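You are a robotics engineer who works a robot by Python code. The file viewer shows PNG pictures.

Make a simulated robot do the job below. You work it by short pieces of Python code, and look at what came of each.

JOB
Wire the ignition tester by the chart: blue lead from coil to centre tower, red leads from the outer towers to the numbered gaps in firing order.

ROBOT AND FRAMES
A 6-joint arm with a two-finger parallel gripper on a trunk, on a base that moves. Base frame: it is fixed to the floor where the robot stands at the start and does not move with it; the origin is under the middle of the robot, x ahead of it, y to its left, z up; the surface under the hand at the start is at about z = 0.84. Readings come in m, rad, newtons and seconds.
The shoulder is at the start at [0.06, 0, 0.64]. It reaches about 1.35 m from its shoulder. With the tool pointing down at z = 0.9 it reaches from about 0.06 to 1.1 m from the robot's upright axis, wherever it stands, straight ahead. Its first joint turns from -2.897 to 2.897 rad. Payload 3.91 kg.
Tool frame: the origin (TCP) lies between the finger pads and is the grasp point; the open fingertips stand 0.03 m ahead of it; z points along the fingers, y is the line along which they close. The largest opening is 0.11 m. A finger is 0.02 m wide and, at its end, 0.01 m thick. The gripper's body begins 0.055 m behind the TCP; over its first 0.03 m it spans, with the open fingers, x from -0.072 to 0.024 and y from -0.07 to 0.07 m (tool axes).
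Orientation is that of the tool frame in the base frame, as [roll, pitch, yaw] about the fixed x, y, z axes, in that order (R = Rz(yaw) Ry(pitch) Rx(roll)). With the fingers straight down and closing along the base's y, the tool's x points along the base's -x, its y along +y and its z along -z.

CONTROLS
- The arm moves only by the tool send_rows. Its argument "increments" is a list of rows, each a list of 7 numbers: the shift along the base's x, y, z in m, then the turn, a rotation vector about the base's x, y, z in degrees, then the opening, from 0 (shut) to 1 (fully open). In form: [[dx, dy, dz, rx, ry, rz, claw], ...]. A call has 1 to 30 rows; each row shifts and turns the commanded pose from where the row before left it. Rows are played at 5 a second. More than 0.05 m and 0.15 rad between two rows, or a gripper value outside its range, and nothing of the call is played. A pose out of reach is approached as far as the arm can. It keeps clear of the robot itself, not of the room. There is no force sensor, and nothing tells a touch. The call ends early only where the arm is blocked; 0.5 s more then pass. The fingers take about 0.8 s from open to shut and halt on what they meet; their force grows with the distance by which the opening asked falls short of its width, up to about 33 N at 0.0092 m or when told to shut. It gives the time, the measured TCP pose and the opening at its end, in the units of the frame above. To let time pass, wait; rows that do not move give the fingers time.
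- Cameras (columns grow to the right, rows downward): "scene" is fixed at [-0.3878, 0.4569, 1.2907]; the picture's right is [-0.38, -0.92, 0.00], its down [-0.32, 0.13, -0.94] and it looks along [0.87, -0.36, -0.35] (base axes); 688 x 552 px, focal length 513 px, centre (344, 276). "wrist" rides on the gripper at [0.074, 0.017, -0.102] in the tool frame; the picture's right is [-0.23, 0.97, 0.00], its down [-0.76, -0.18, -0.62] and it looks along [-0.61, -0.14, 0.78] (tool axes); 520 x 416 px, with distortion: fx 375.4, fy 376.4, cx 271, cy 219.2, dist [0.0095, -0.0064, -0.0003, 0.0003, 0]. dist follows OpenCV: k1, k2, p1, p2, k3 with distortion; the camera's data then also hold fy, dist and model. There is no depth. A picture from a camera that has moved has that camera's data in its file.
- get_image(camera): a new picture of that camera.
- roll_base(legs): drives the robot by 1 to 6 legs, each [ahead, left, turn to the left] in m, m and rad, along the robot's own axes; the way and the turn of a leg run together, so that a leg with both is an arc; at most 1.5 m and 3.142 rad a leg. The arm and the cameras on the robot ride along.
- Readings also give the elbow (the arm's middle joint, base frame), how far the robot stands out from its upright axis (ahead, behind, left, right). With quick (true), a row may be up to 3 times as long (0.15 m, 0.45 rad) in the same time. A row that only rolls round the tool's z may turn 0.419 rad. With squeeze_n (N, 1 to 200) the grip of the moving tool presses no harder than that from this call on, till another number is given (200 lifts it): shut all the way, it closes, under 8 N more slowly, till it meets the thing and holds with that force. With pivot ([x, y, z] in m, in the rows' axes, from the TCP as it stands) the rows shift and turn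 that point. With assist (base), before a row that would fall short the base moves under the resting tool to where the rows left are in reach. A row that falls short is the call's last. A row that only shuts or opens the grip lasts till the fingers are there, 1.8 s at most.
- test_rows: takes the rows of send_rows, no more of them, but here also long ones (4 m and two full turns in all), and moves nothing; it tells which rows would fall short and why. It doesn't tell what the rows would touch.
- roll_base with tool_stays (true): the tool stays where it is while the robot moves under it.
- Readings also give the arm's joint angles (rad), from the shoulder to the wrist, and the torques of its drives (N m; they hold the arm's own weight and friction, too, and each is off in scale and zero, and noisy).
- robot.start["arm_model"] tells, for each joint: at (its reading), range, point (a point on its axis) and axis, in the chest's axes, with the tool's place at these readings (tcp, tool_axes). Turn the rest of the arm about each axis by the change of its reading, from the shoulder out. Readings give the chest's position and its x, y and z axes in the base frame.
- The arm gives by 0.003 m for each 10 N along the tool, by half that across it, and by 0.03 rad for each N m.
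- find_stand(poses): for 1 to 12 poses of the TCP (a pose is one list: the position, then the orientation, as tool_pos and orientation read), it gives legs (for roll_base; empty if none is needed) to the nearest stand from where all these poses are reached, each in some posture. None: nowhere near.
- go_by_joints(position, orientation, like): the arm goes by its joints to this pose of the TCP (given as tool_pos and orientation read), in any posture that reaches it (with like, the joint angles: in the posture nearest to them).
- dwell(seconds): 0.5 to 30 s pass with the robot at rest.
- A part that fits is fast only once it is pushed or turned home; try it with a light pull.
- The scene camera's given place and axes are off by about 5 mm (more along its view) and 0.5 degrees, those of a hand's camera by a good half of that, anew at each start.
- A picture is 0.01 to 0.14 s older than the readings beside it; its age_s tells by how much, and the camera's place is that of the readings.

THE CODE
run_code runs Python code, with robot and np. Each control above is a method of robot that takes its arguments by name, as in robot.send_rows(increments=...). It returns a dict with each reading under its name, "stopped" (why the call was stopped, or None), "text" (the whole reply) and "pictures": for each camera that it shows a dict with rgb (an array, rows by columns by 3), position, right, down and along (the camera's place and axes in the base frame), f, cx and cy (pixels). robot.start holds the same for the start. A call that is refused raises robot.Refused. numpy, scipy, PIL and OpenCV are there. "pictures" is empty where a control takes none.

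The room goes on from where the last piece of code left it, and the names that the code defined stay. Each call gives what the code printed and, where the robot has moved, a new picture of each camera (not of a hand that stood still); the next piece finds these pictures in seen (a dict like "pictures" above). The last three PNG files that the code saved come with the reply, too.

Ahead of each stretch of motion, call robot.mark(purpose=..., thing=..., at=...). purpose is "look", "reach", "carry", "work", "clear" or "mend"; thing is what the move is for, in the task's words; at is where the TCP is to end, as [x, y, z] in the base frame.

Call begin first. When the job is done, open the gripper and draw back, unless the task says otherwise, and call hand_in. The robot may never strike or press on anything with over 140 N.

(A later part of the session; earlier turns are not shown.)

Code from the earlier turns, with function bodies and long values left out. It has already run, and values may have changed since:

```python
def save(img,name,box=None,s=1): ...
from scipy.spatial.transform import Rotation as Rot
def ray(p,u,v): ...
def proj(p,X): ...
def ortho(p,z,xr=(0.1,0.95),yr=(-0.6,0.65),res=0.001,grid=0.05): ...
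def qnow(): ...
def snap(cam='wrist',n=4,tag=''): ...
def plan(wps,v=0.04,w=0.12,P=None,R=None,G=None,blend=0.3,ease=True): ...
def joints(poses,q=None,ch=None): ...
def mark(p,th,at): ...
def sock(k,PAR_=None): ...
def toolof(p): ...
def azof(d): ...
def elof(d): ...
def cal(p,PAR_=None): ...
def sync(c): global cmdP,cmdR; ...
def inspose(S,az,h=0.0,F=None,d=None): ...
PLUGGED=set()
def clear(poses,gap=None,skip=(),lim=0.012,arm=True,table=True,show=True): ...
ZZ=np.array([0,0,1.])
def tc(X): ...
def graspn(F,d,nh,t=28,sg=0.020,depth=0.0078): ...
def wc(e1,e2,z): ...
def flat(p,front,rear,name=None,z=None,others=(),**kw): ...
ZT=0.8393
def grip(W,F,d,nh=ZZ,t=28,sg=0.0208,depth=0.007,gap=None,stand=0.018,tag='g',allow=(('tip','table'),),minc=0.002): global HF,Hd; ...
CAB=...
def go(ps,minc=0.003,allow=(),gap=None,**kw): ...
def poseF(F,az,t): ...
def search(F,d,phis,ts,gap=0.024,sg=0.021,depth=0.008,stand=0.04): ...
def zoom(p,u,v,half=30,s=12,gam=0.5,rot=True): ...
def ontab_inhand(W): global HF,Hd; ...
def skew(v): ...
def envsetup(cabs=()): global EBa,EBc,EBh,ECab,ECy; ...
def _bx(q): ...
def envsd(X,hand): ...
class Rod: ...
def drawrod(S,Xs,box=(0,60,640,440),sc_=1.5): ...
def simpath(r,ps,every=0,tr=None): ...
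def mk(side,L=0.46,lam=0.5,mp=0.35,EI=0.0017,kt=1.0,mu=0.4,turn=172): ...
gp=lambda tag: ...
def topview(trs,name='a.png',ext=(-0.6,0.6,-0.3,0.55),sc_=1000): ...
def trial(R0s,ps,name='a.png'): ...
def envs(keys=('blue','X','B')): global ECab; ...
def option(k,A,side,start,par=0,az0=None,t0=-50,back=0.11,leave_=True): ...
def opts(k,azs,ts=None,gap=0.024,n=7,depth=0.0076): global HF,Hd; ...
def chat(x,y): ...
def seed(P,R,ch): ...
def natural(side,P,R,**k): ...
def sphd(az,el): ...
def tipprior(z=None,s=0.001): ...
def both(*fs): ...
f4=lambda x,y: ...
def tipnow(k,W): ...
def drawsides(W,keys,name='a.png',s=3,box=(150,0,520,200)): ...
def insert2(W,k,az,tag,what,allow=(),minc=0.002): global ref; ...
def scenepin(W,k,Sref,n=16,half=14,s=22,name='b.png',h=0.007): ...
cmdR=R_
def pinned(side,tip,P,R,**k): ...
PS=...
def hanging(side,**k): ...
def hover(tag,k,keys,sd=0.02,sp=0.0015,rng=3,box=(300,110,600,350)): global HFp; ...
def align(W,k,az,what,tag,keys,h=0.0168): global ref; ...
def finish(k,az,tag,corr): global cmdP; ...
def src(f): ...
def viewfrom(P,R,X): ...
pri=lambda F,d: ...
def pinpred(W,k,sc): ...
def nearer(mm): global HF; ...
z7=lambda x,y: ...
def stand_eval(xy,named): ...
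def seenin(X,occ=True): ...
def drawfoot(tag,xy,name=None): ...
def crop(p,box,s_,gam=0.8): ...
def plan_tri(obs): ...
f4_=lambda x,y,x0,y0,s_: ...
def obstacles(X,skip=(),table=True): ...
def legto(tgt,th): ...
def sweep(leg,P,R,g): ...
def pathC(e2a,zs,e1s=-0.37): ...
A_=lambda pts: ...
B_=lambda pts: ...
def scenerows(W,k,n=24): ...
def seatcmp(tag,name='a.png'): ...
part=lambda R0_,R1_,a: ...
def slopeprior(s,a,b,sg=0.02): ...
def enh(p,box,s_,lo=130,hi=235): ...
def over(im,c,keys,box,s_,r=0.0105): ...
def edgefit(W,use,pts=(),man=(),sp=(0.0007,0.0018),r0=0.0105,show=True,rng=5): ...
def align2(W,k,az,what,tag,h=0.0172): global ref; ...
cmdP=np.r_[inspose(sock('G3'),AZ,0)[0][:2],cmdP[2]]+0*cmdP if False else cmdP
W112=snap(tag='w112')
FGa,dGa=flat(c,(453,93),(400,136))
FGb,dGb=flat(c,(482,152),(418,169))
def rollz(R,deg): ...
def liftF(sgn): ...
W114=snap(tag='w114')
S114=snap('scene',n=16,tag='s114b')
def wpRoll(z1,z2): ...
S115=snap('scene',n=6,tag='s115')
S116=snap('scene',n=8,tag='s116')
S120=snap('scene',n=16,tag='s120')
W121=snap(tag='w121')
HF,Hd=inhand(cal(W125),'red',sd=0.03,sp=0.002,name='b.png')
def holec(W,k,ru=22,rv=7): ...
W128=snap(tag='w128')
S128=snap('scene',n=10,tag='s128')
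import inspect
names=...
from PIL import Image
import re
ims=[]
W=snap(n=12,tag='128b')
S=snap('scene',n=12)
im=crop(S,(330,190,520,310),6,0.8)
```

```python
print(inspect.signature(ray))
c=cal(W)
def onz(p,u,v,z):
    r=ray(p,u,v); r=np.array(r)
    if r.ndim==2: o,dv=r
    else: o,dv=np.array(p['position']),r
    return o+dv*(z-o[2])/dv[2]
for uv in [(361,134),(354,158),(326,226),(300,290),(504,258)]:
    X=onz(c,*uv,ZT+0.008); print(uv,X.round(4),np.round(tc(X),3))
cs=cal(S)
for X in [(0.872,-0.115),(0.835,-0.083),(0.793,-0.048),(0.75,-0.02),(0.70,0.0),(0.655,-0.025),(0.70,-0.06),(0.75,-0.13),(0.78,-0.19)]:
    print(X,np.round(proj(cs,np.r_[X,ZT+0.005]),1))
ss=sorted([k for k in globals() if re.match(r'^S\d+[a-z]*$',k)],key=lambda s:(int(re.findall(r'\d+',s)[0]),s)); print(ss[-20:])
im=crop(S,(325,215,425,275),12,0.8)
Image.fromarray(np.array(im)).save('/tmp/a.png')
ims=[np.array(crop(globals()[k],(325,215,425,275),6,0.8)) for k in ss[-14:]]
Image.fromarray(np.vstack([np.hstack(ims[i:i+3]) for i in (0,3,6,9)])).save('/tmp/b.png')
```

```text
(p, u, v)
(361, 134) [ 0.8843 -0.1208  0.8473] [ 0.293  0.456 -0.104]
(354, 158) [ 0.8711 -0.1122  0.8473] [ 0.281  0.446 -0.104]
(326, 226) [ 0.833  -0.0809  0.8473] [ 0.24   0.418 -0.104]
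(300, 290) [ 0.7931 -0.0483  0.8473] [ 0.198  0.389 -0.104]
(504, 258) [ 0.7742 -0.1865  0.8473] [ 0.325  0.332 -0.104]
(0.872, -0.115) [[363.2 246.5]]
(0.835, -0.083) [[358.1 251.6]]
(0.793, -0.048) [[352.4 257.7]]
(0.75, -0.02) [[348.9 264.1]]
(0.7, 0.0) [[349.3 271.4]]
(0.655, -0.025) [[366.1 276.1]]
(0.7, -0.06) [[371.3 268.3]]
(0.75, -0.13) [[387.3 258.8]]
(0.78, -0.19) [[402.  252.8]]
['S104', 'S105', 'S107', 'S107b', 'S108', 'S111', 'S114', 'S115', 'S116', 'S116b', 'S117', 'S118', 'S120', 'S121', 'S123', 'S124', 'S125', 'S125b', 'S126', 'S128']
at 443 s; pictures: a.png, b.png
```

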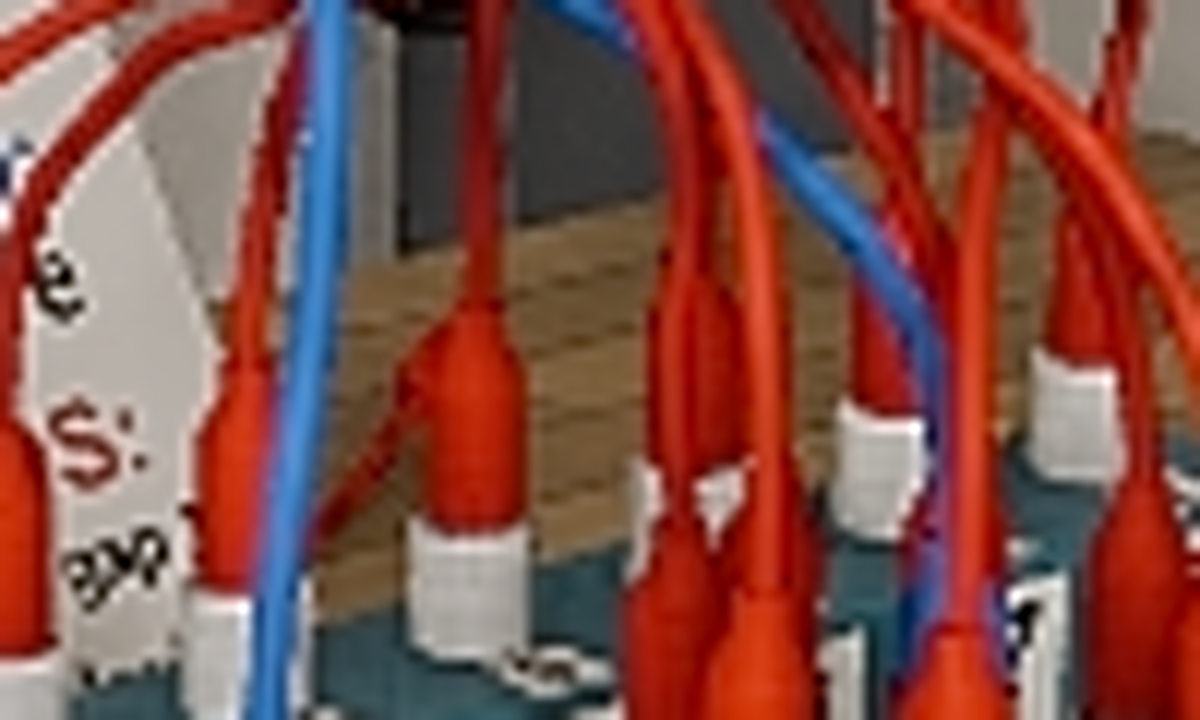

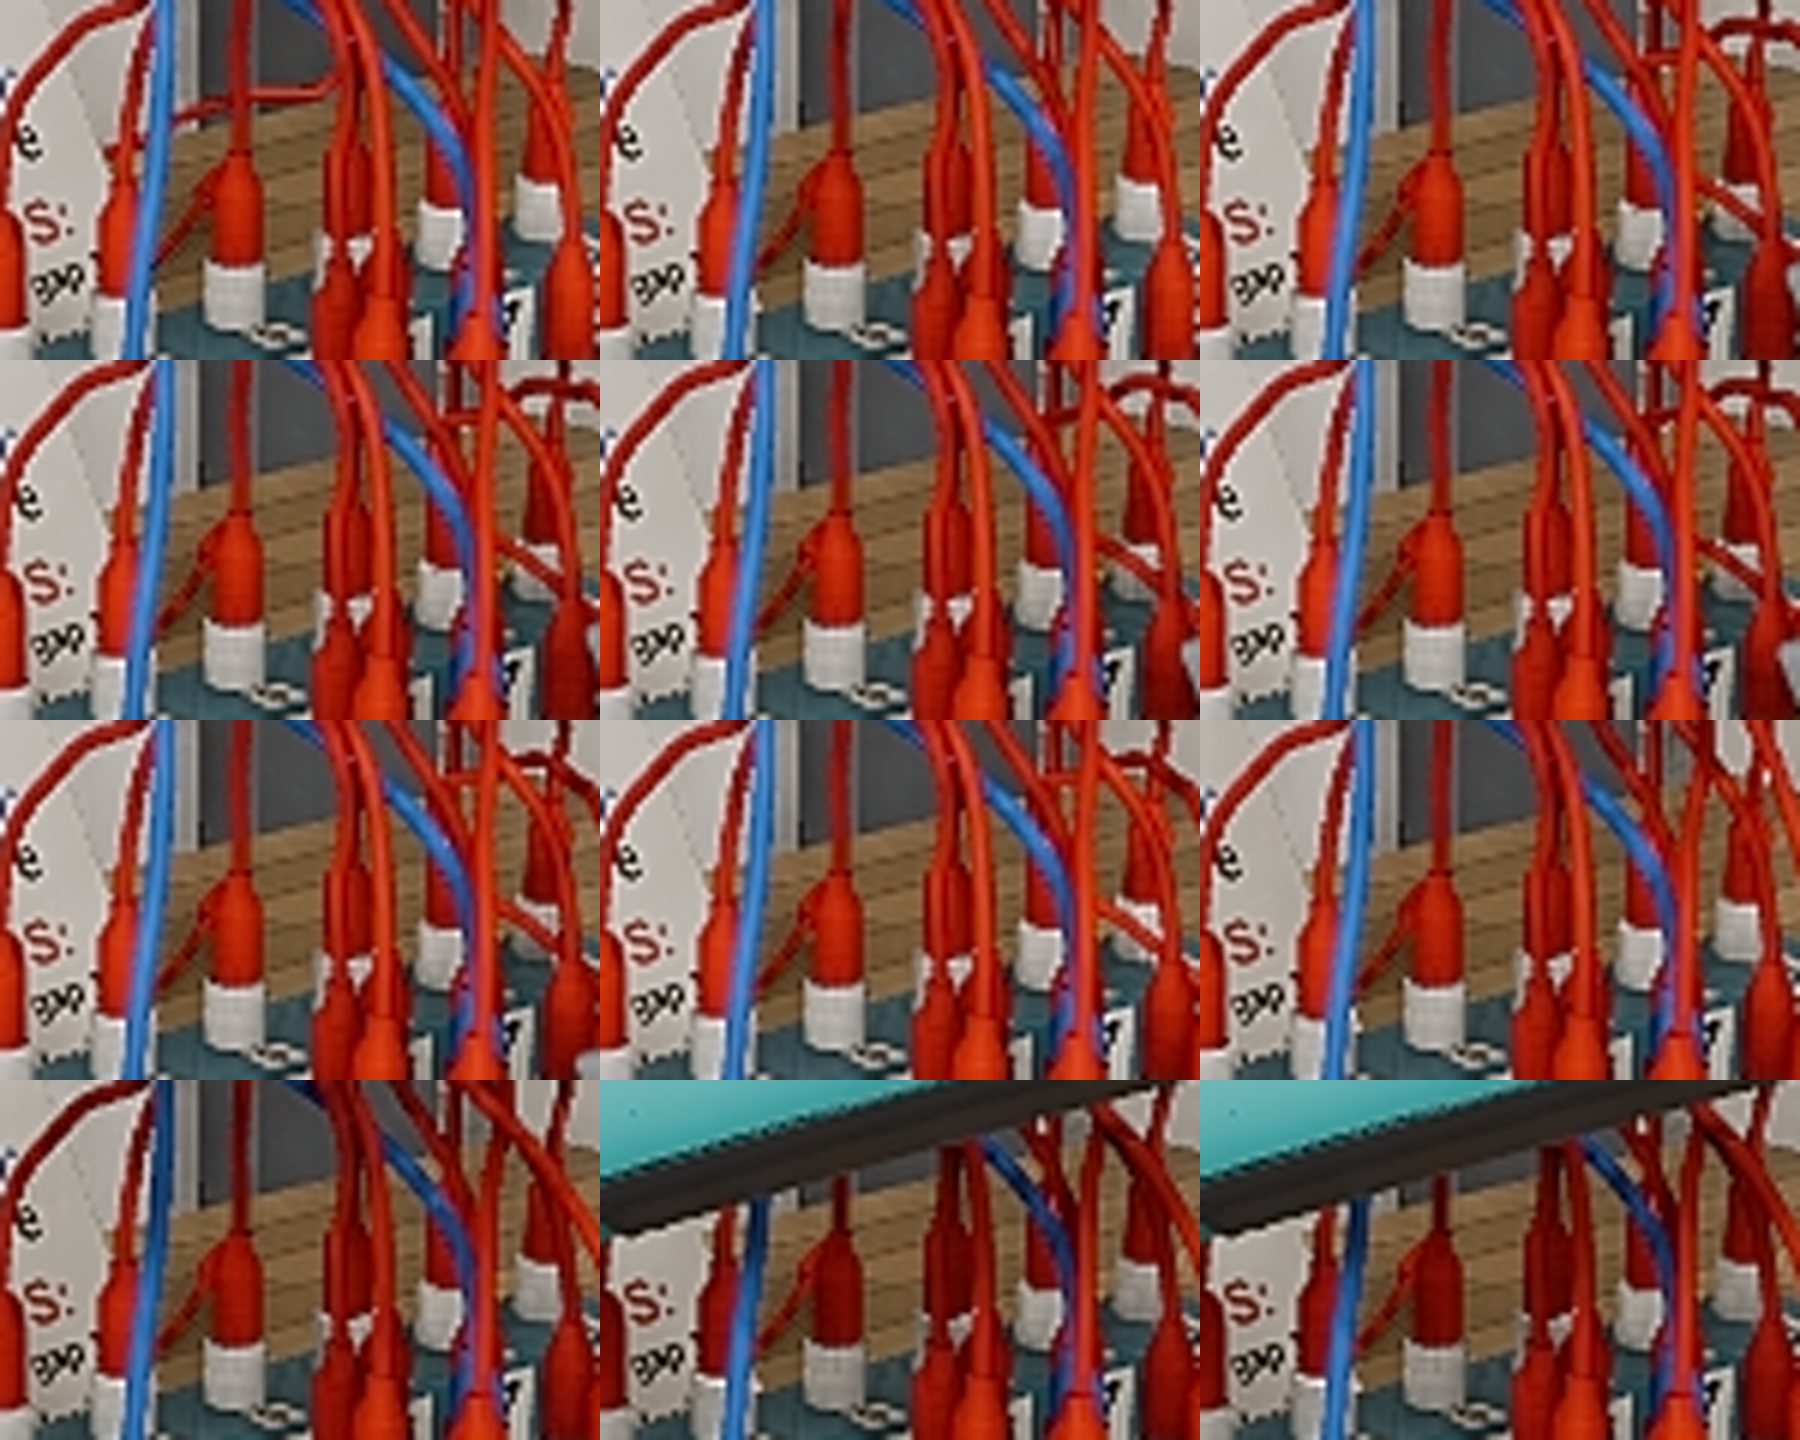

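```python
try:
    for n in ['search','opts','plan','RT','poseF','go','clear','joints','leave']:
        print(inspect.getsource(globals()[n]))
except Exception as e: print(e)
def dv(az): return np.array([np.cos(np.radians(az)),np.sin(np.radians(az)),0.])
F2=np.array([0.772,-0.195,ZT+0.0084])
for az in(-50,-62,-75):
    print('az',az); search(F2,dv(az),[0],[15,20,25,30])
print([ (o[0] if isinstance(o,(tuple,list)) else o) for o in (obstacles() if callable(obstacles) else obstacles)][:80])
```

```text
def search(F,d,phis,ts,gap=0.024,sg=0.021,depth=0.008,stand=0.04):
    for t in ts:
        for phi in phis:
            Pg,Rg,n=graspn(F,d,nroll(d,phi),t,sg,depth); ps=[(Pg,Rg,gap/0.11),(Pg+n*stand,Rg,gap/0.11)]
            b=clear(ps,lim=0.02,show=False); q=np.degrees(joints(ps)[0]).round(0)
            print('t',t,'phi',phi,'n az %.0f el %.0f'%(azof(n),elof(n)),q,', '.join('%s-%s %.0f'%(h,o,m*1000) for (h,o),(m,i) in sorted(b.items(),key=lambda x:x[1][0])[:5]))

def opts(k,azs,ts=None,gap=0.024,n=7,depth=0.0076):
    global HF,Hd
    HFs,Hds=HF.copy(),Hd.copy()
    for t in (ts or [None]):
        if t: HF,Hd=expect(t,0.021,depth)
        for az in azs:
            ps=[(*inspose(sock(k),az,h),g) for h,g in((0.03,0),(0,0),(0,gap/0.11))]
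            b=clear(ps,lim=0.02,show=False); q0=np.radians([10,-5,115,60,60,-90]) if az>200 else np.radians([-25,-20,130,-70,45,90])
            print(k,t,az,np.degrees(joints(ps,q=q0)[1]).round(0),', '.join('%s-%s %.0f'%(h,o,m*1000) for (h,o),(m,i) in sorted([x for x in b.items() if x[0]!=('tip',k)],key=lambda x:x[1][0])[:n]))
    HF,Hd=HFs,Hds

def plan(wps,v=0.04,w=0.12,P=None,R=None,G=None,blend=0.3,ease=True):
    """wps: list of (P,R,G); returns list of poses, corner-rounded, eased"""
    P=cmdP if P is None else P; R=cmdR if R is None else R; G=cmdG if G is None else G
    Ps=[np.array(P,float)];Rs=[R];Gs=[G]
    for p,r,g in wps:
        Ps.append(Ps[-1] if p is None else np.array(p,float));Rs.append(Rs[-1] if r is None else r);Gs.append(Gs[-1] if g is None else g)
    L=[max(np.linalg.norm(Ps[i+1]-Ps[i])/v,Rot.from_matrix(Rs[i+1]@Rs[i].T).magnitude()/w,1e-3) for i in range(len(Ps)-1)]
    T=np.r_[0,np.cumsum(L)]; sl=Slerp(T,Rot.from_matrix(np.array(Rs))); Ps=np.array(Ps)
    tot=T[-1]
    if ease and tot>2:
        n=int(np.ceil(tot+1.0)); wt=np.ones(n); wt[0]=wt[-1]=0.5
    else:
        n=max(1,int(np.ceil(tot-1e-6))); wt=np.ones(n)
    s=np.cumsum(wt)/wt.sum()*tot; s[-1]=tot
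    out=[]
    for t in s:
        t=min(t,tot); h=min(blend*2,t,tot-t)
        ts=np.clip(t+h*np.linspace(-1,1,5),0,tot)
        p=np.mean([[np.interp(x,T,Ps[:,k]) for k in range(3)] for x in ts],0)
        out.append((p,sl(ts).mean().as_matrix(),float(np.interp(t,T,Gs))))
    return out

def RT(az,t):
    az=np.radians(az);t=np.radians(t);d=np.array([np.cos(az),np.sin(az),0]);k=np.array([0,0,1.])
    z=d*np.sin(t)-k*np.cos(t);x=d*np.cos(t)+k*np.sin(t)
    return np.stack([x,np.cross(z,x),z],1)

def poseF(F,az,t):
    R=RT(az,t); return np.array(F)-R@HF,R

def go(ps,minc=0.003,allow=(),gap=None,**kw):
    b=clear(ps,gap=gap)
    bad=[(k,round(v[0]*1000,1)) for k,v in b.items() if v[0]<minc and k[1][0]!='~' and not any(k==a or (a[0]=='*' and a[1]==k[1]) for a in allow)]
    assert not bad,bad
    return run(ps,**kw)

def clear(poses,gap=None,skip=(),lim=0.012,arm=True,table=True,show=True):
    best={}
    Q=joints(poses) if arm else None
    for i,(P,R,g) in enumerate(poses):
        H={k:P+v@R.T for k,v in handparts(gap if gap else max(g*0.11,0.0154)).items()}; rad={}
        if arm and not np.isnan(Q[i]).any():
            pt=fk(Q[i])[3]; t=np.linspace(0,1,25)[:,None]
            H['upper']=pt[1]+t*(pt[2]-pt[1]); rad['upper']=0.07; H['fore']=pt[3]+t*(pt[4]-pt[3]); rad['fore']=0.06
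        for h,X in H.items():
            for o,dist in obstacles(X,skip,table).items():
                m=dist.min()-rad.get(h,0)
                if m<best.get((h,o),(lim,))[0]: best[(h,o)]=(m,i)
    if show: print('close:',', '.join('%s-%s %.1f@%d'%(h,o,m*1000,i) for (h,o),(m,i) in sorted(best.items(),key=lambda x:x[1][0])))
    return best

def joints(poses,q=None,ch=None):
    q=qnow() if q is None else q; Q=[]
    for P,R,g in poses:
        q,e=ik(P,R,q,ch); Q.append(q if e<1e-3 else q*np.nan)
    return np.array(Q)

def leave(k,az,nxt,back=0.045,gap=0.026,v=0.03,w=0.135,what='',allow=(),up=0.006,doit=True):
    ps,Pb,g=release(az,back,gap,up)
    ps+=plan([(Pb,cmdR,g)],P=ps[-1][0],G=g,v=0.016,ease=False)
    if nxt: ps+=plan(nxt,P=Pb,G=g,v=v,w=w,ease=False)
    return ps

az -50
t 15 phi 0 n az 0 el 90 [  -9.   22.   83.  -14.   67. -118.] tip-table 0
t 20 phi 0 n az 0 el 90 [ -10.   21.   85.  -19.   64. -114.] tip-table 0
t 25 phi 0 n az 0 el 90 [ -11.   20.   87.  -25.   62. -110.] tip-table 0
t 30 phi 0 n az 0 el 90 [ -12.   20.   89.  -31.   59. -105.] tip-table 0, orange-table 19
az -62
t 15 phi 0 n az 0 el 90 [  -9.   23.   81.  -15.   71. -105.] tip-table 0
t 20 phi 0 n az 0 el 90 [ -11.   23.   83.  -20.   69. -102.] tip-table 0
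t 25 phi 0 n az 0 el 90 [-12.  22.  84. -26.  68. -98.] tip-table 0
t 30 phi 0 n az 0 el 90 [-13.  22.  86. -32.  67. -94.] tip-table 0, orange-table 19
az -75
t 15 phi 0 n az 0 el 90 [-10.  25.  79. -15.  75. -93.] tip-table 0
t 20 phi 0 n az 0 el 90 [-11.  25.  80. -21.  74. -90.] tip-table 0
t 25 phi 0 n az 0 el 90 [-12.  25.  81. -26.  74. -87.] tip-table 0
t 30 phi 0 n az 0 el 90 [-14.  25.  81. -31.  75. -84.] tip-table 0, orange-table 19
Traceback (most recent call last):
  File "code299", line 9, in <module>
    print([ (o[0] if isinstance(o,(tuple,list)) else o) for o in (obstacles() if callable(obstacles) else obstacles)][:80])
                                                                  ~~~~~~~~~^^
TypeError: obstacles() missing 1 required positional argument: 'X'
at 443 s; pictures: none, as the robot has not moved
```

```python
sync(cal(W))
F2=np.array([0.768,-0.188,ZT+0.0084]); d2=dv(-60)
Pg,Rg,n=graspn(F2,d2,ZZ,25,0.0214,0.0074)
mark('reach','last red lead (plug for the yellow tower)',Pg)
P1=Pg+n*0.085
ps=plan([(P1,Rg,0.034/0.11)],v=0.03,w=0.13)
print(len(ps),P1,np.degrees(joints(ps)[-1]).round(0))
r=go(ps)
W129=snap(tag='129'); save(W129['rgb'],'a.png',s=2)
```

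```text
sync [0.2 2.4 1.3] [-0.13  0.09  0.06]
8 [ 0.7556 -0.1665  0.9563] [ -12.   21.   78.  -25.   74. -103.]
close: 
t 445.3 stopped None pos [ 0.7549 -0.1689  0.9548] err mm [-0.7 -2.4 -1.5] rot err deg [ 0.21 -0.09  0.04] gap 0.0342 q [ -12.   20.   78.  -24.   74. -103.]
at 445 s; pictures: scene, wrist, a.png
```

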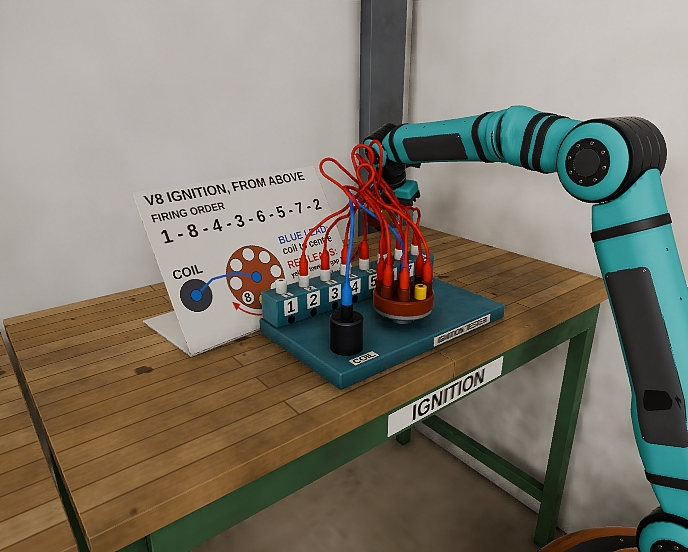

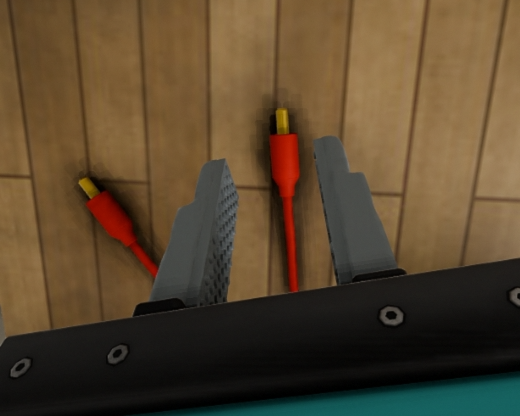

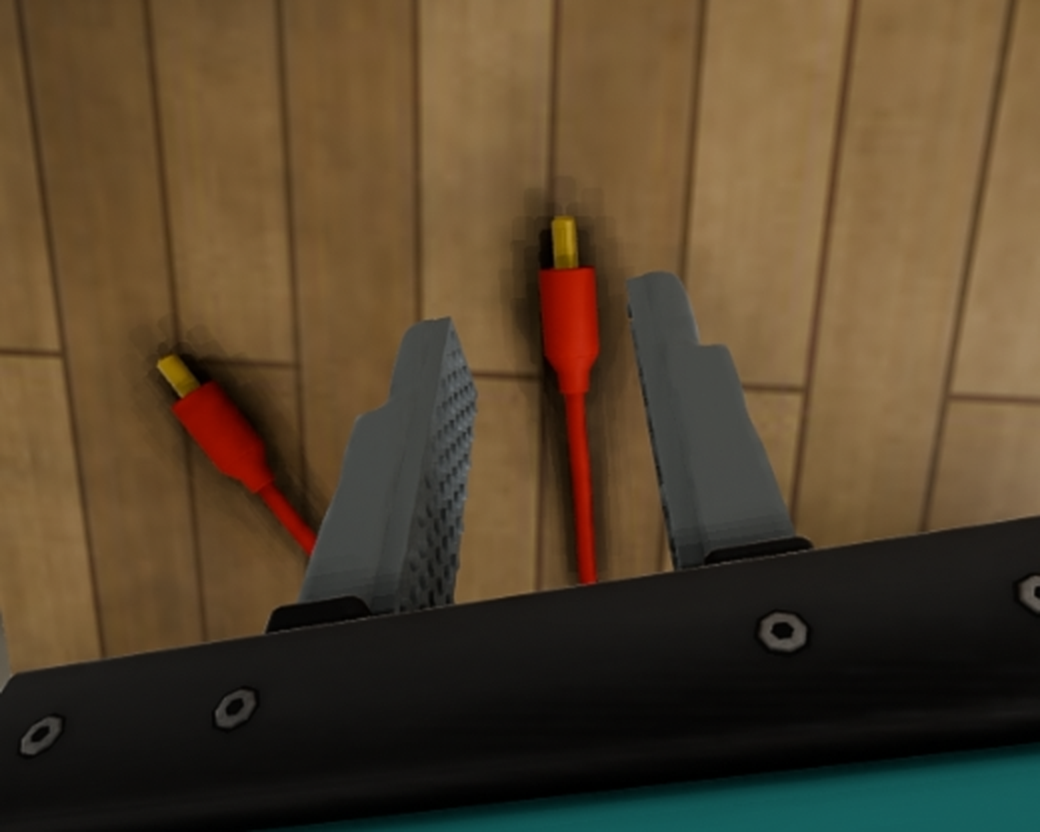

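```python
c=cal(W129)
FG,dG=flat(c,(283.5,134),(287,196),name='b.png')
print(FG,dG,azof(dG),elof(dG))
FGo,dGo=flat(c,(97,198),(129,241)); print(FGo,dGo,azof(dGo))
for uv in [(287,200),(289,230),(292,265),(294,290),(134,246),(147,261),(157,273)]:
    print(uv,onz(c,*uv,ZT+0.005).round(4))
o=ortho(c,ZT+0.006,xr=(0.6,1.0),yr=(-0.3,0.1),res=0.0005); save(o,'a.png')
```

```text
plug F [ 0.7666 -0.1892  0.8477] d [ 0.383  -0.9237  0.0018] az -67.5 el 0.1 n 156 rms 0.20 {}
[ 0.7666 -0.1892  0.8477] [ 0.383  -0.9237  0.0018] -67.47908511532107 0.10101863301382386
plug F [ 0.8723 -0.1111  0.8477] d [ 0.8042 -0.5944 -0.0022] az -36.5 el -0.1 n 101 rms 0.19 {}
[ 0.8723 -0.1111  0.8477] [ 0.8042 -0.5944 -0.0022] -36.46783006740905
(287, 200) [ 0.7509 -0.1506  0.8443]
(289, 230) [ 0.7432 -0.1319  0.8443]
(292, 265) [ 0.7334 -0.1093  0.8443]
(294, 290) [ 0.7262 -0.0924  0.8443]
(134, 246) [ 0.8414 -0.0845  0.8443]
(147, 261) [ 0.83   -0.0769  0.8443]
(157, 273) [ 0.8211 -0.0706  0.8443]
at 445 s; pictures: b.png, a.png
```

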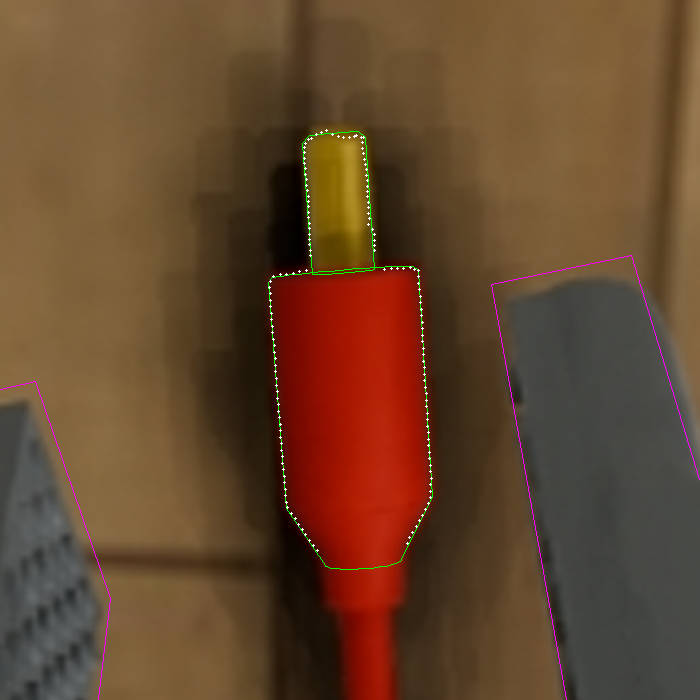

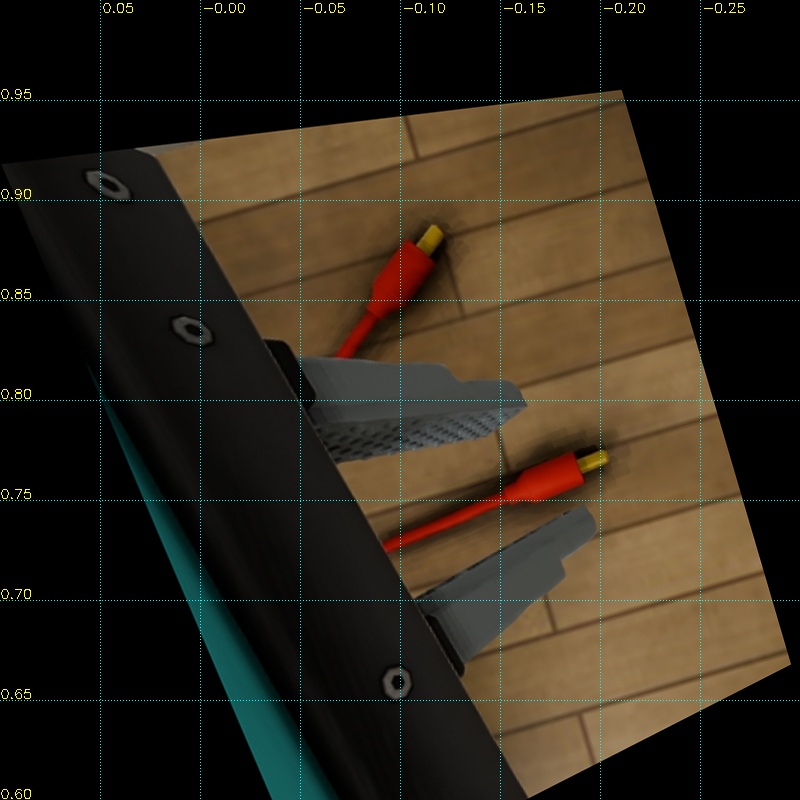

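```python
opts('T0',[184,190,196,202,208,214],ts=[22,25,28],gap=0.0215,depth=0.0074)
print()
opts('G1',[130,140,150,160,170],ts=[25],gap=0.024,depth=0.0074)
print(list(CAB.keys()))
print(np.round(np.array([tc(x)[:2].tolist()+[x[2]] for x in CAB['F']])[::max(1,len(CAB['F'])//16)],3))
```

```text
T0 22 184 [-55. -26. 136. -78.  47.  98.] tip-plugT1 2, tip-plugT7 3, tip-T1 3, tip-~F 8, tip-T7 9, tip-~H 10, finger-plugT1 13
T0 22 190 [-53. -27. 137. -79.  39.  94.] tip-plugT1 1, tip-plugT7 2, tip-T1 4, tip-T7 7, tip-~F 7, tip-~H 10, finger-plugT1 16
T0 22 196 [-49. -29. 138. -78.  30.  90.] tip-plugT1 1, tip-plugT7 1, tip-T1 5, tip-T7 5, tip-~F 7, tip-~H 9, finger-T0 19
T0 22 202 [-45. -30. 138. -76.  21.  83.] tip-plugT7 1, tip-plugT1 1, tip-T7 4, tip-T1 7, tip-~F 7, tip-~H 9, finger-plugT7 16
T0 22 208 [-40. -31. 139. -66.  12.  70.] tip-plugT7 2, tip-plugT1 3, tip-T7 3, tip-~F 8, tip-T1 9, tip-~H 10, finger-plugT7 13
T0 22 214 [-36. -31. 139.  -8.   4.   8.] tip-plugT7 2, tip-T7 3, tip-plugT1 4, tip-~F 9, finger-plugT7 10, tip-T1 11, tip-~H 11
T0 25 184 [-55. -26. 134. -73.  46.  93.] tip-plugT1 2, tip-plugT7 3, tip-T1 4, tip-~F 8, tip-T7 10, tip-~H 10, finger-plugT1 13
T0 25 190 [-52. -27. 135. -72.  39.  88.] tip-plugT1 1, tip-plugT7 2, tip-T1 5, tip-~F 7, tip-T7 8, tip-~H 10, finger-plugT1 16
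T0 25 196 [-49. -29. 136. -70.  30.  82.] tip-plugT1 1, tip-plugT7 1, tip-T1 6, tip-T7 6, tip-~F 7, tip-~H 9, finger-plugT1 19
T0 25 202 [-45. -30. 137. -65.  22.  72.] tip-plugT7 1, tip-plugT1 2, tip-T7 5, tip-~F 7, tip-T1 8, tip-~H 9, finger-plugT7 16
T0 25 208 [-40. -31. 137. -50.  13.  54.] tip-plugT7 2, tip-plugT1 3, tip-T7 4, tip-~F 8, tip-T1 10, tip-~H 10, finger-plugT7 13
T0 25 214 [-36. -31. 137.  -4.   9.   4.] tip-plugT7 2, tip-T7 3, tip-plugT1 4, tip-~F 8, finger-plugT7 10, tip-~H 11, tip-T1 12
T0 28 184 [-54. -25. 133. -68.  46.  88.] tip-plugT1 2, tip-plugT7 3, tip-T1 5, tip-~F 8, tip-~H 10, tip-T7 11, finger-plugT1 13
T0 28 190 [-51. -27. 134. -66.  39.  82.] tip-plugT1 1, tip-plugT7 2, tip-T1 6, tip-~F 7, tip-T7 9, tip-~H 10, finger-plugT1 15
T0 28 196 [-48. -29. 135. -63.  31.  75.] tip-plugT1 1, tip-plugT7 1, tip-T1 7, tip-~F 7, tip-T7 7, tip-~H 9, finger-plugT1 18
T0 28 202 [-44. -30. 135. -55.  23.  63.] tip-plugT7 1, tip-plugT1 2, tip-T7 6, tip-~F 7, tip-T1 9, tip-~H 9, finger-plugT7 16
T0 28 208 [-40. -30. 136. -38.  16.  42.] tip-plugT7 2, tip-plugT1 3, tip-T7 5, tip-~F 8, tip-~H 10, tip-T1 11, finger-plugT7 13
T0 28 214 [-36. -31. 136.  -3.  13.   3.] tip-plugT7 2, tip-T7 4, tip-plugT1 4, tip-~F 8, finger-plugT7 10, tip-~H 11, tip-T1 13

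G1 25 130 [-60.  18.  91. -60.  98. 115.] 
G1 25 140 [-61.  14.  96. -63.  90. 112.] 
G1 25 150 [-61.  11. 100. -67.  81. 109.] 
G1 25 160 [-61.   8. 104. -70.  72. 107.] tip-plugG2 20
G1 25 170 [-60.   4. 108. -73.  62. 104.] tip-plugG2 18
['blue', 'X', 'B', 'D', 'E', 'H', 'J', 'F']
[[ 0.029 -0.029  0.991]
 [ 0.02  -0.03   1.04 ]
 [-0.02  -0.015  1.1  ]
 [-0.04   0.03   1.2  ]
 [-0.07   0.03   1.19 ]
 [-0.1    0.04   1.14 ]
 [-0.125  0.11   1.08 ]
 [-0.125  0.139  0.988]]
at 445 s; pictures: none, as the robot has not moved
```

```python
W130=grip(W129,FG,dG,t=25,sg=0.0214,depth=0.0072,gap=0.025,tag='130')
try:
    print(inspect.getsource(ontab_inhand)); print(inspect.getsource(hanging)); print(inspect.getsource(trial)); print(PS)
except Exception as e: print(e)
```

```text
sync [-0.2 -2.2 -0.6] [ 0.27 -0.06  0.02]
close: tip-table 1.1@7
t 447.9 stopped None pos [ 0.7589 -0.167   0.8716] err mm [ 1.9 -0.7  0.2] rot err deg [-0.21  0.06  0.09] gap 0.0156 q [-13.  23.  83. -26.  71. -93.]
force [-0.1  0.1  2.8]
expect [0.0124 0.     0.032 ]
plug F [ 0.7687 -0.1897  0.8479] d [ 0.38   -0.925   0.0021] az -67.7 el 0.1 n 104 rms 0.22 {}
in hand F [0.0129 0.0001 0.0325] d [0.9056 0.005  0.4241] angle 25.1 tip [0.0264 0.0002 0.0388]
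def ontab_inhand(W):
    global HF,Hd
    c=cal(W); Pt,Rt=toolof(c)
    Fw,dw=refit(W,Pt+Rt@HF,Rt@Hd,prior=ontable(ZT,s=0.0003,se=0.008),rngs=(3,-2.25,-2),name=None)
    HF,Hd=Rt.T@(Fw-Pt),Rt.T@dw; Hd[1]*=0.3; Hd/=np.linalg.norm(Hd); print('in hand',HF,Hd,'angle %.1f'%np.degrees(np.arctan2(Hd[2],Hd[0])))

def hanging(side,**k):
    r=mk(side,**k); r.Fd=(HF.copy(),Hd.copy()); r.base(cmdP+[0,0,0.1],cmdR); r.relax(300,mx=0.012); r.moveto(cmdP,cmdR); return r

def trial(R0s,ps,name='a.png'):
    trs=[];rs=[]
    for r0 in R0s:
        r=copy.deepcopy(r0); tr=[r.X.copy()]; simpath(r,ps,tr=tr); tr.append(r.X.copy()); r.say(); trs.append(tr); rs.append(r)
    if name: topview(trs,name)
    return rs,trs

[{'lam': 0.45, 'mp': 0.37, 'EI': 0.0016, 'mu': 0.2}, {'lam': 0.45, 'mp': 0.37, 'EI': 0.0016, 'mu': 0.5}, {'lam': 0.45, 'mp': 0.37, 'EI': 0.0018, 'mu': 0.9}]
at 448 s; pictures: scene, wrist, b.png
```

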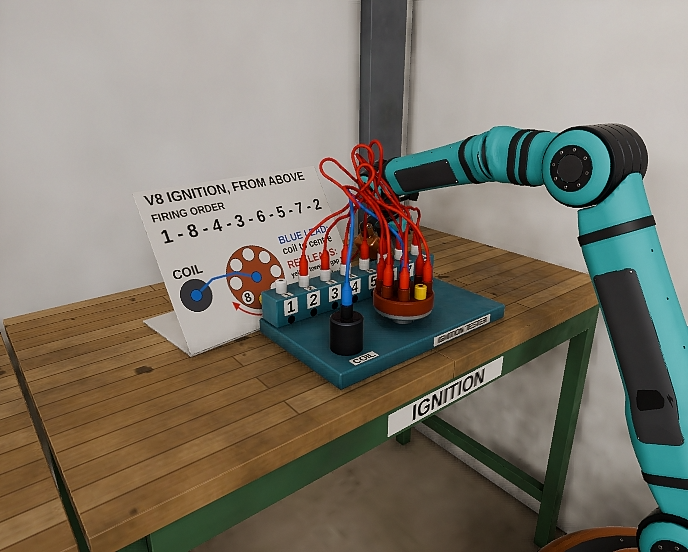

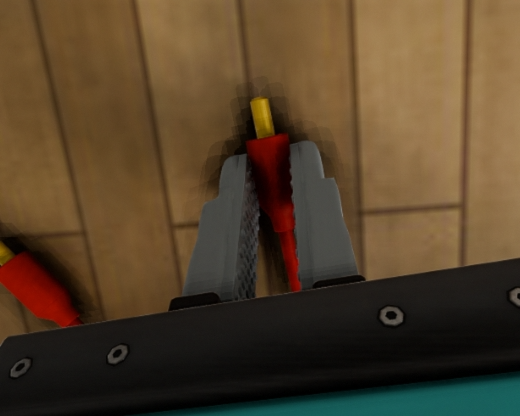

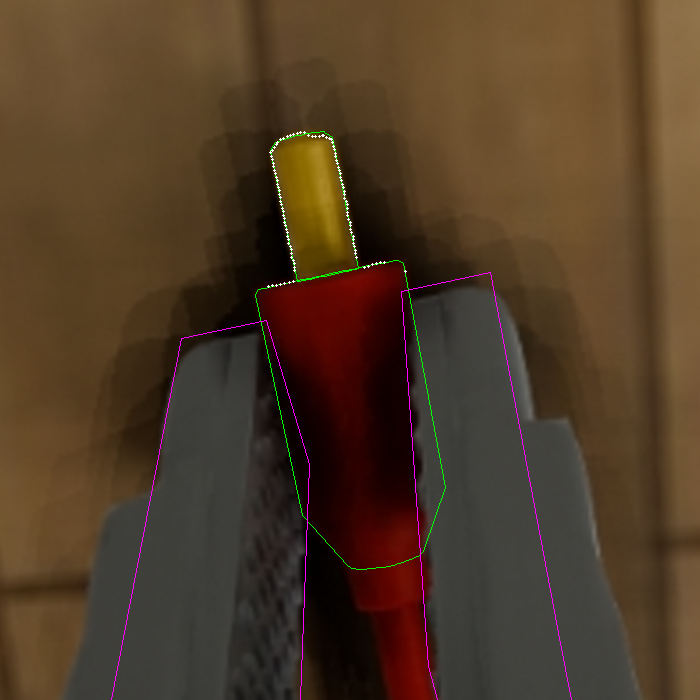

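```python
ontab_inhand(W130)
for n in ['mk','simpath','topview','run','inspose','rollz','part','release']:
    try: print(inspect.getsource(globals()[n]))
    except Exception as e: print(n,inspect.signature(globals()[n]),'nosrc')
for k in ['W113','W114','W115','W116','W121','W122','W123','W124','W125']:
    Pt,Rt=toolof(cal(globals()[k])); print(k,np.round(tc(Pt)[:2],3),Pt.round(3),'x az %.0f el %.0f'%(azof(Rt[:,0]),elof(Rt[:,0])),'y az %.0f el %.0f'%(azof(Rt[:,1]),elof(Rt[:,1])),'z az %.0f el %.0f'%(azof(Rt[:,2]),elof(Rt[:,2])))
Image.fromarray(np.vstack([np.hstack([S114['rgb'],S115['rgb']]),np.hstack([S116['rgb'],S120['rgb']])])).save('/tmp/a.png')
```

```text
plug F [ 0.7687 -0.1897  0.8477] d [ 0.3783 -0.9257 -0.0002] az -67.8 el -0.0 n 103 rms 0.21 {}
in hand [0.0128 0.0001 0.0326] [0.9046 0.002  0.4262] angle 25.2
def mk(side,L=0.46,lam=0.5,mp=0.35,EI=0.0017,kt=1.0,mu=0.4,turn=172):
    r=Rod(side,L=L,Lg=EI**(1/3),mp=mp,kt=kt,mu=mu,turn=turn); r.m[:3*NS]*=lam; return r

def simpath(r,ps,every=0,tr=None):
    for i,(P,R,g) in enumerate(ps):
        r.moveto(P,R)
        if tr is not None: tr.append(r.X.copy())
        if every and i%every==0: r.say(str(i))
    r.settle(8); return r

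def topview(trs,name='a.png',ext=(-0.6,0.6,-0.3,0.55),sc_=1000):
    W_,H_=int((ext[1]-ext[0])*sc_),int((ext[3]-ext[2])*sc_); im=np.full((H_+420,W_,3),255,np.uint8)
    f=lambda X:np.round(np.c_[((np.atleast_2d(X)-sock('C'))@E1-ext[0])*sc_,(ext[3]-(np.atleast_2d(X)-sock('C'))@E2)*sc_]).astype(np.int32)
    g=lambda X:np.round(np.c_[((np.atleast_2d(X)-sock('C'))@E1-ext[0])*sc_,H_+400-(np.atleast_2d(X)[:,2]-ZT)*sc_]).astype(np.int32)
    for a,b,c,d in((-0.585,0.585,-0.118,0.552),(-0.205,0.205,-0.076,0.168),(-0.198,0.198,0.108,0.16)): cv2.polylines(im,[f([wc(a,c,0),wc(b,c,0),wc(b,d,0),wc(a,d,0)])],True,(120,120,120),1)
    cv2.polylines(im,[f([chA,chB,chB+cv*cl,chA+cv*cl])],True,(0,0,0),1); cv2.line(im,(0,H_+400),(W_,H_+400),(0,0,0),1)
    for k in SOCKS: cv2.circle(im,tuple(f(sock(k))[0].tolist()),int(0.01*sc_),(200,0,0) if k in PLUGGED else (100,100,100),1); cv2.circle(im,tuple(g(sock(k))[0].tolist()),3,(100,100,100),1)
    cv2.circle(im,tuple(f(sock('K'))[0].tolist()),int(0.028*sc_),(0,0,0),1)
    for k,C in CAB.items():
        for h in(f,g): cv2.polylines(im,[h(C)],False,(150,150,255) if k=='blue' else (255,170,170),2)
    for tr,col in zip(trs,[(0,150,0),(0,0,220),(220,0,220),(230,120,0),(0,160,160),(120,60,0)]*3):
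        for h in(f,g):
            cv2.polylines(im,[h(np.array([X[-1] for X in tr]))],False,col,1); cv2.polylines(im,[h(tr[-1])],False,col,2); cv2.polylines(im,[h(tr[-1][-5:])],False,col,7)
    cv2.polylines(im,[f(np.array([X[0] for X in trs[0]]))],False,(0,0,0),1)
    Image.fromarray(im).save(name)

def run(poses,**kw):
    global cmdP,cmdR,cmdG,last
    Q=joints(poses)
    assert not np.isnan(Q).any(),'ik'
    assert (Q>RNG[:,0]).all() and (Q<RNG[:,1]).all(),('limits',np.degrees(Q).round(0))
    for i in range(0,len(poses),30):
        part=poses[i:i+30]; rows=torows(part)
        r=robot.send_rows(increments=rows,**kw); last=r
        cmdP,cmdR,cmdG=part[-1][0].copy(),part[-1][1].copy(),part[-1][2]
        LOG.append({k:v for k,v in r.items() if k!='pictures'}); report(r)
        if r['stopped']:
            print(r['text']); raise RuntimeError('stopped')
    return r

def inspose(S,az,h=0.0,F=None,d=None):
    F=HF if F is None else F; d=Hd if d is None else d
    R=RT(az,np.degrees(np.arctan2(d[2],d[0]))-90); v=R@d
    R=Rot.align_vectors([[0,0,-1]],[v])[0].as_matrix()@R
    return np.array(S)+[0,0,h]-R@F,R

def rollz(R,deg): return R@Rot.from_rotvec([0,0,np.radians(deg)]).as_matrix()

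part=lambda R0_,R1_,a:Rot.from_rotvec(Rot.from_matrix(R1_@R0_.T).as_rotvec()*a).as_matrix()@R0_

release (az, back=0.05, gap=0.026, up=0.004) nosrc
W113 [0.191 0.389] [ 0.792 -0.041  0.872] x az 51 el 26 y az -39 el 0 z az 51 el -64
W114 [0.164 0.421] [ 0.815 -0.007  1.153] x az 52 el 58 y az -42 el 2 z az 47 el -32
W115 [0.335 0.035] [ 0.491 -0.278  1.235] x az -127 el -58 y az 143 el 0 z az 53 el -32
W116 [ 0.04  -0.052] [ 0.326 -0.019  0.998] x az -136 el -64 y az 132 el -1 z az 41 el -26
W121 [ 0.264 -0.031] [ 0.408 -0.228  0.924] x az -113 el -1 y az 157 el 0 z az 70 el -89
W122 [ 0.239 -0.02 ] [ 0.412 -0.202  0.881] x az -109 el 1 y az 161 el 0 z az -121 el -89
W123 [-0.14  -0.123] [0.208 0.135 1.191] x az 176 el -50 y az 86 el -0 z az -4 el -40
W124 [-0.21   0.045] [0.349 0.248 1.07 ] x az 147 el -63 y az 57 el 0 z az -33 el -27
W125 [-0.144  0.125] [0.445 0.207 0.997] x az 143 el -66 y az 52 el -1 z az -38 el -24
at 448 s; pictures: a.png
```

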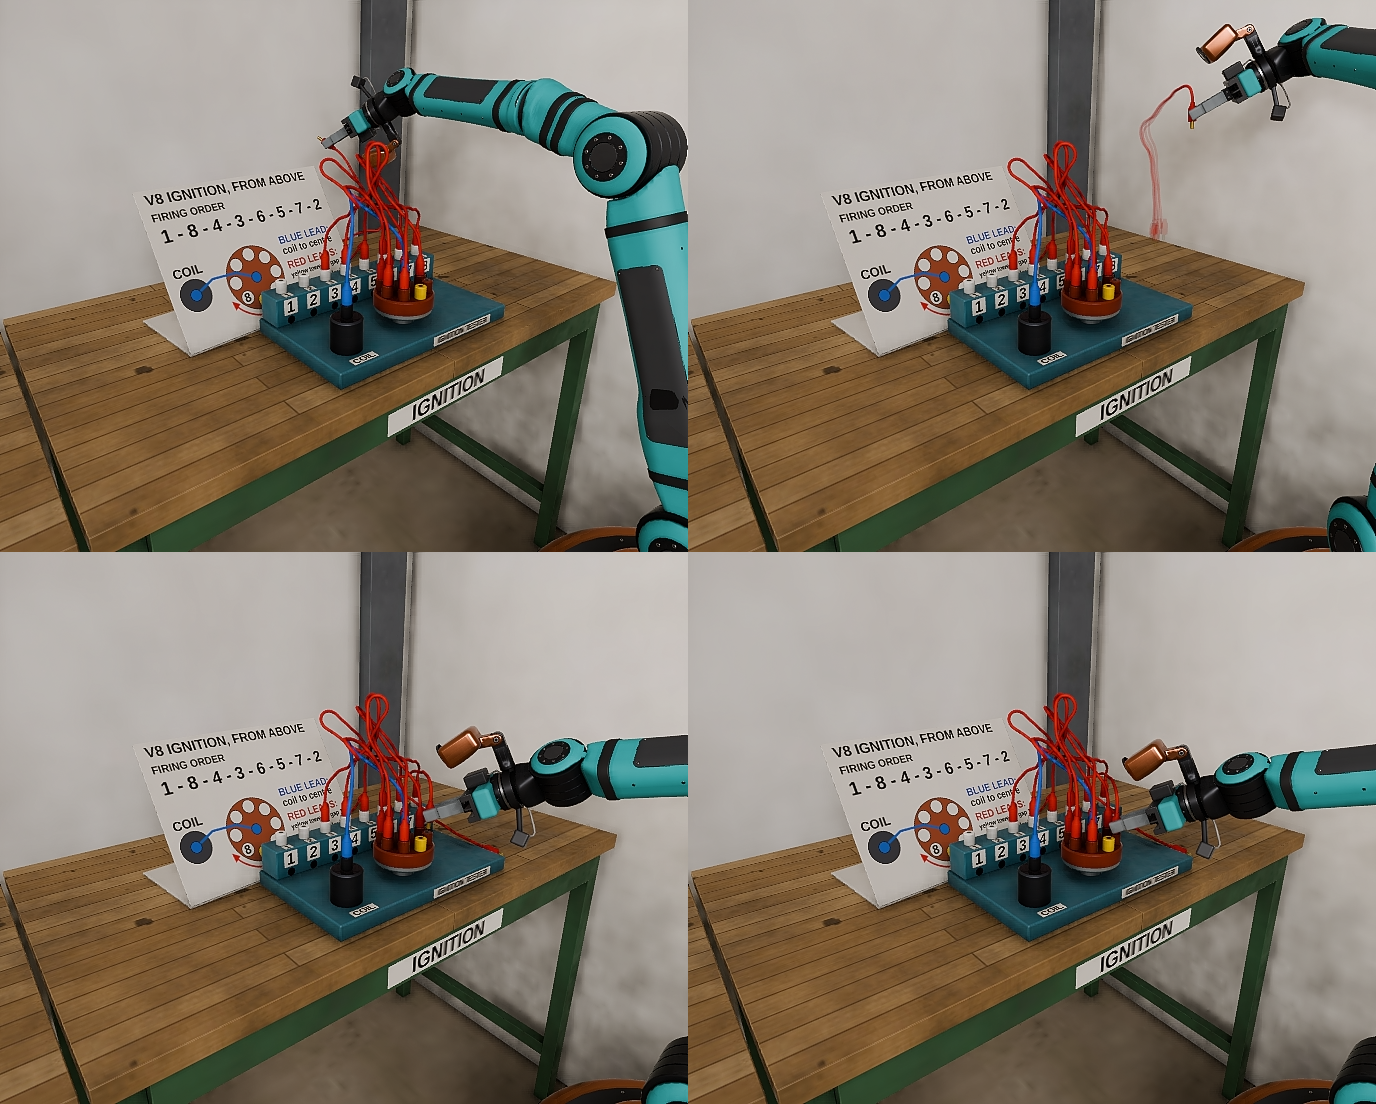

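```python
import time,copy
sync(cal(W130))
R0=cmdR.copy(); P0=cmdP.copy(); print(tc(P0))
A0=190
Ph,Rh=inspose(sock('T0'),A0,0.022)
Pm,Rm=poseF(wc(0.35,0.03,1.205),205,-60)
print('turn',np.degrees(Rot.from_matrix(Rm@R0.T).magnitude()))
wp=[(P0+[0,0,0.05],R0,0),(wc(0.335,0.30,1.04),part(R0,Rm,0.15),0),(wc(0.37,0.20,1.19),part(R0,Rm,0.55),0),(Pm,Rm,0)]
ps1=plan(wp,v=0.035,w=0.13)
print(len(ps1)); print(np.degrees(joints(ps1))[::2].round(0)); clear(ps1)
t0=time.time()
R0s=[hanging(s,L=0.468,turn=180,**PS[1]) for s in(-1,1)]
for r in R0s: r.say()
rs,trs=trial(R0s,ps1); print(time.time()-t0)
```

```text
sync [1.9 0.2 0.4] [-0.11 -0.03  0.1 ]
[ 0.302  0.323 -0.079]
turn 115.84079658607963
20
[[-13.  23.  82. -26.  72. -94.]
 [-11.  21.  77. -22.  77. -95.]
 [ -9.  20.  72. -16.  80. -93.]
 [ -5.  17.  70.  -8.  81. -89.]
 [ -2.  13.  71.   1.  80. -83.]
 [  2.   9.  71.  10.  78. -77.]
 [  6.   4.  75.  19.  74. -71.]
 [  9.  -3.  84.  27.  68. -66.]
 [ 13.  -9.  92.  36.  62. -61.]
 [ 17. -16.  98.  44.  57. -57.]]
close: 
 free plug [ 0.32   0.368 -0.103] az 298 el 1 apex [ 0.288  0.322 -0.103]
 free plug [ 0.33   0.283 -0.103] az 287 el 1 apex [ 0.288  0.322 -0.103]
 free plug [ 0.402  0.116 -0.061] az 204 el -87 apex [0.361 0.058 0.321]
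 free plug [ 0.272  0.093 -0.06 ] az 211 el -87 apex [0.331 0.052 0.321]
11.59173846244812
at 448 s; pictures: a.png
```

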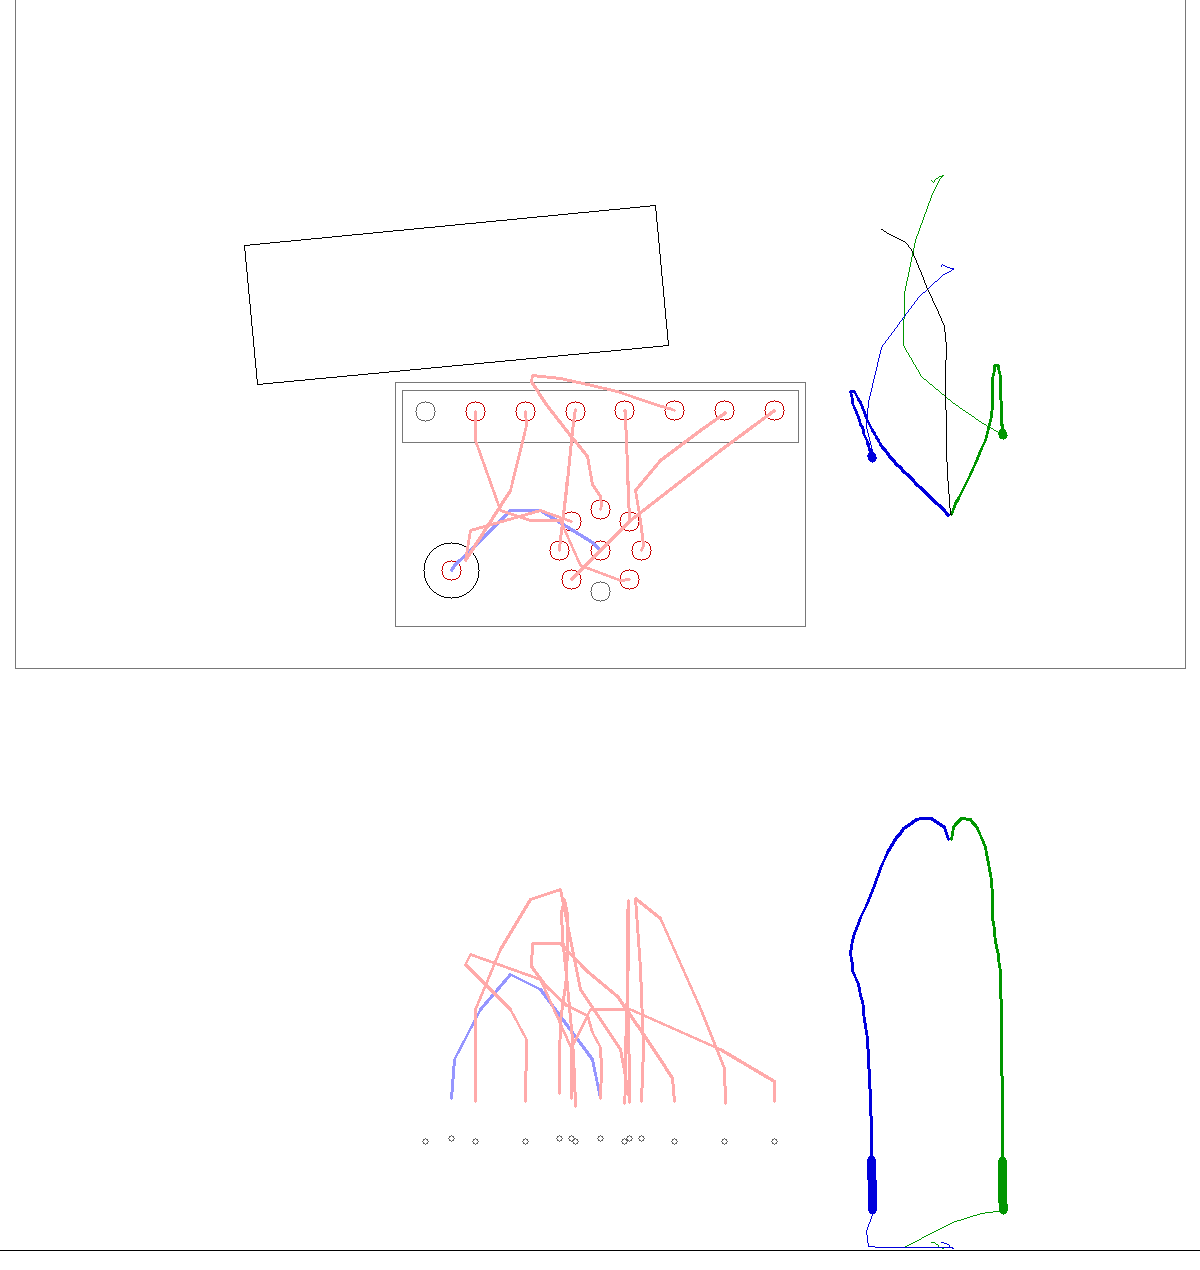

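```python
tins=np.degrees(np.arctan2(Hd[2],Hd[0]))-90; print(tins)
def second(pts,P,R,v=0.025):
    wp=[(*poseF(wc(a,b,z),az,t),0) for a,b,z,az,t in pts]+[(Ph,Rh,0)]
    return plan(wp,P=P,R=R,G=0,v=v,w=0.1)
print(sock('T0'))
ptsA=[(0.33,-0.06,1.15,212,-60),(0.21,-0.105,1.07,208,-60),(0.08,-0.105,1.015,198,-62),(0.0,-0.075,0.985,190,tins)]
ps2=second(ptsA,Pm,Rm); print(len(ps2)); print(np.degrees(joints(ps1+ps2))[len(ps1):].round(0)); b=clear(ps1+ps2)
R1s=[]
for i in range(3):
    r=hanging(-1,L=0.468,turn=180,**PS[i]); simpath(r,ps1); R1s.append(r)
R1s.append(rs[1])
rs2,trs2=trial(R1s,ps2)
```

```text
-64.77385787227114
[0.3256 0.0224 0.9509]
23
[[ 18. -18. 101.  47.  57. -57.]
 [ 20. -20. 104.  50.  59. -61.]
 [ 22. -22. 106.  52.  61. -64.]
 [ 24. -23. 109.  53.  64. -67.]
 [ 26. -25. 111.  54.  65. -70.]
 [ 24. -27. 114.  54.  63. -69.]
 [ 22. -29. 116.  53.  61. -68.]
 [ 20. -31. 119.  52.  58. -66.]
 [ 17. -33. 121.  51.  55. -64.]
 [ 14. -35. 123.  49.  52. -61.]
 [ 10. -37. 125.  47.  49. -57.]
 [  4. -39. 127.  42.  44. -50.]
 [ -3. -40. 129.  34.  38. -40.]
 [-10. -41. 130.  23.  32. -27.]
 [-19. -41. 131.   8.  29.  -9.]
 [-27. -41. 132. -11.  27.  12.]
 [-35. -40. 133. -29.  29.  33.]
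 [-41. -39. 134. -43.  32.  50.]
 [-47. -37. 134. -54.  36.  63.]
 [-52. -34. 134. -61.  40.  74.]
 [-55. -31. 134. -66.  43.  81.]
 [-53. -29. 133. -68.  41.  83.]
 [-52. -28. 133. -69.  39.  83.]]
close: tip-plugT1 6.6@42, tip-plugT7 7.8@42, tip-~F 8.9@42, tip-~H 9.9@42
 free plug [ 0.236 -0.034 -0.1  ] az 316 el -51 apex [ 0.148 -0.118  0.144]
 free plug [ 0.303  0.01  -0.102] az 292 el -40 apex [0.163 0.015 0.134]
 free plug [ 0.316  0.004 -0.102] az 294 el -40 apex [ 0.169 -0.006  0.133]
 free plug [ 0.23  0.01 -0.1 ] az 265 el -50 apex [0.161 0.061 0.132]
at 448 s; pictures: a.png
```

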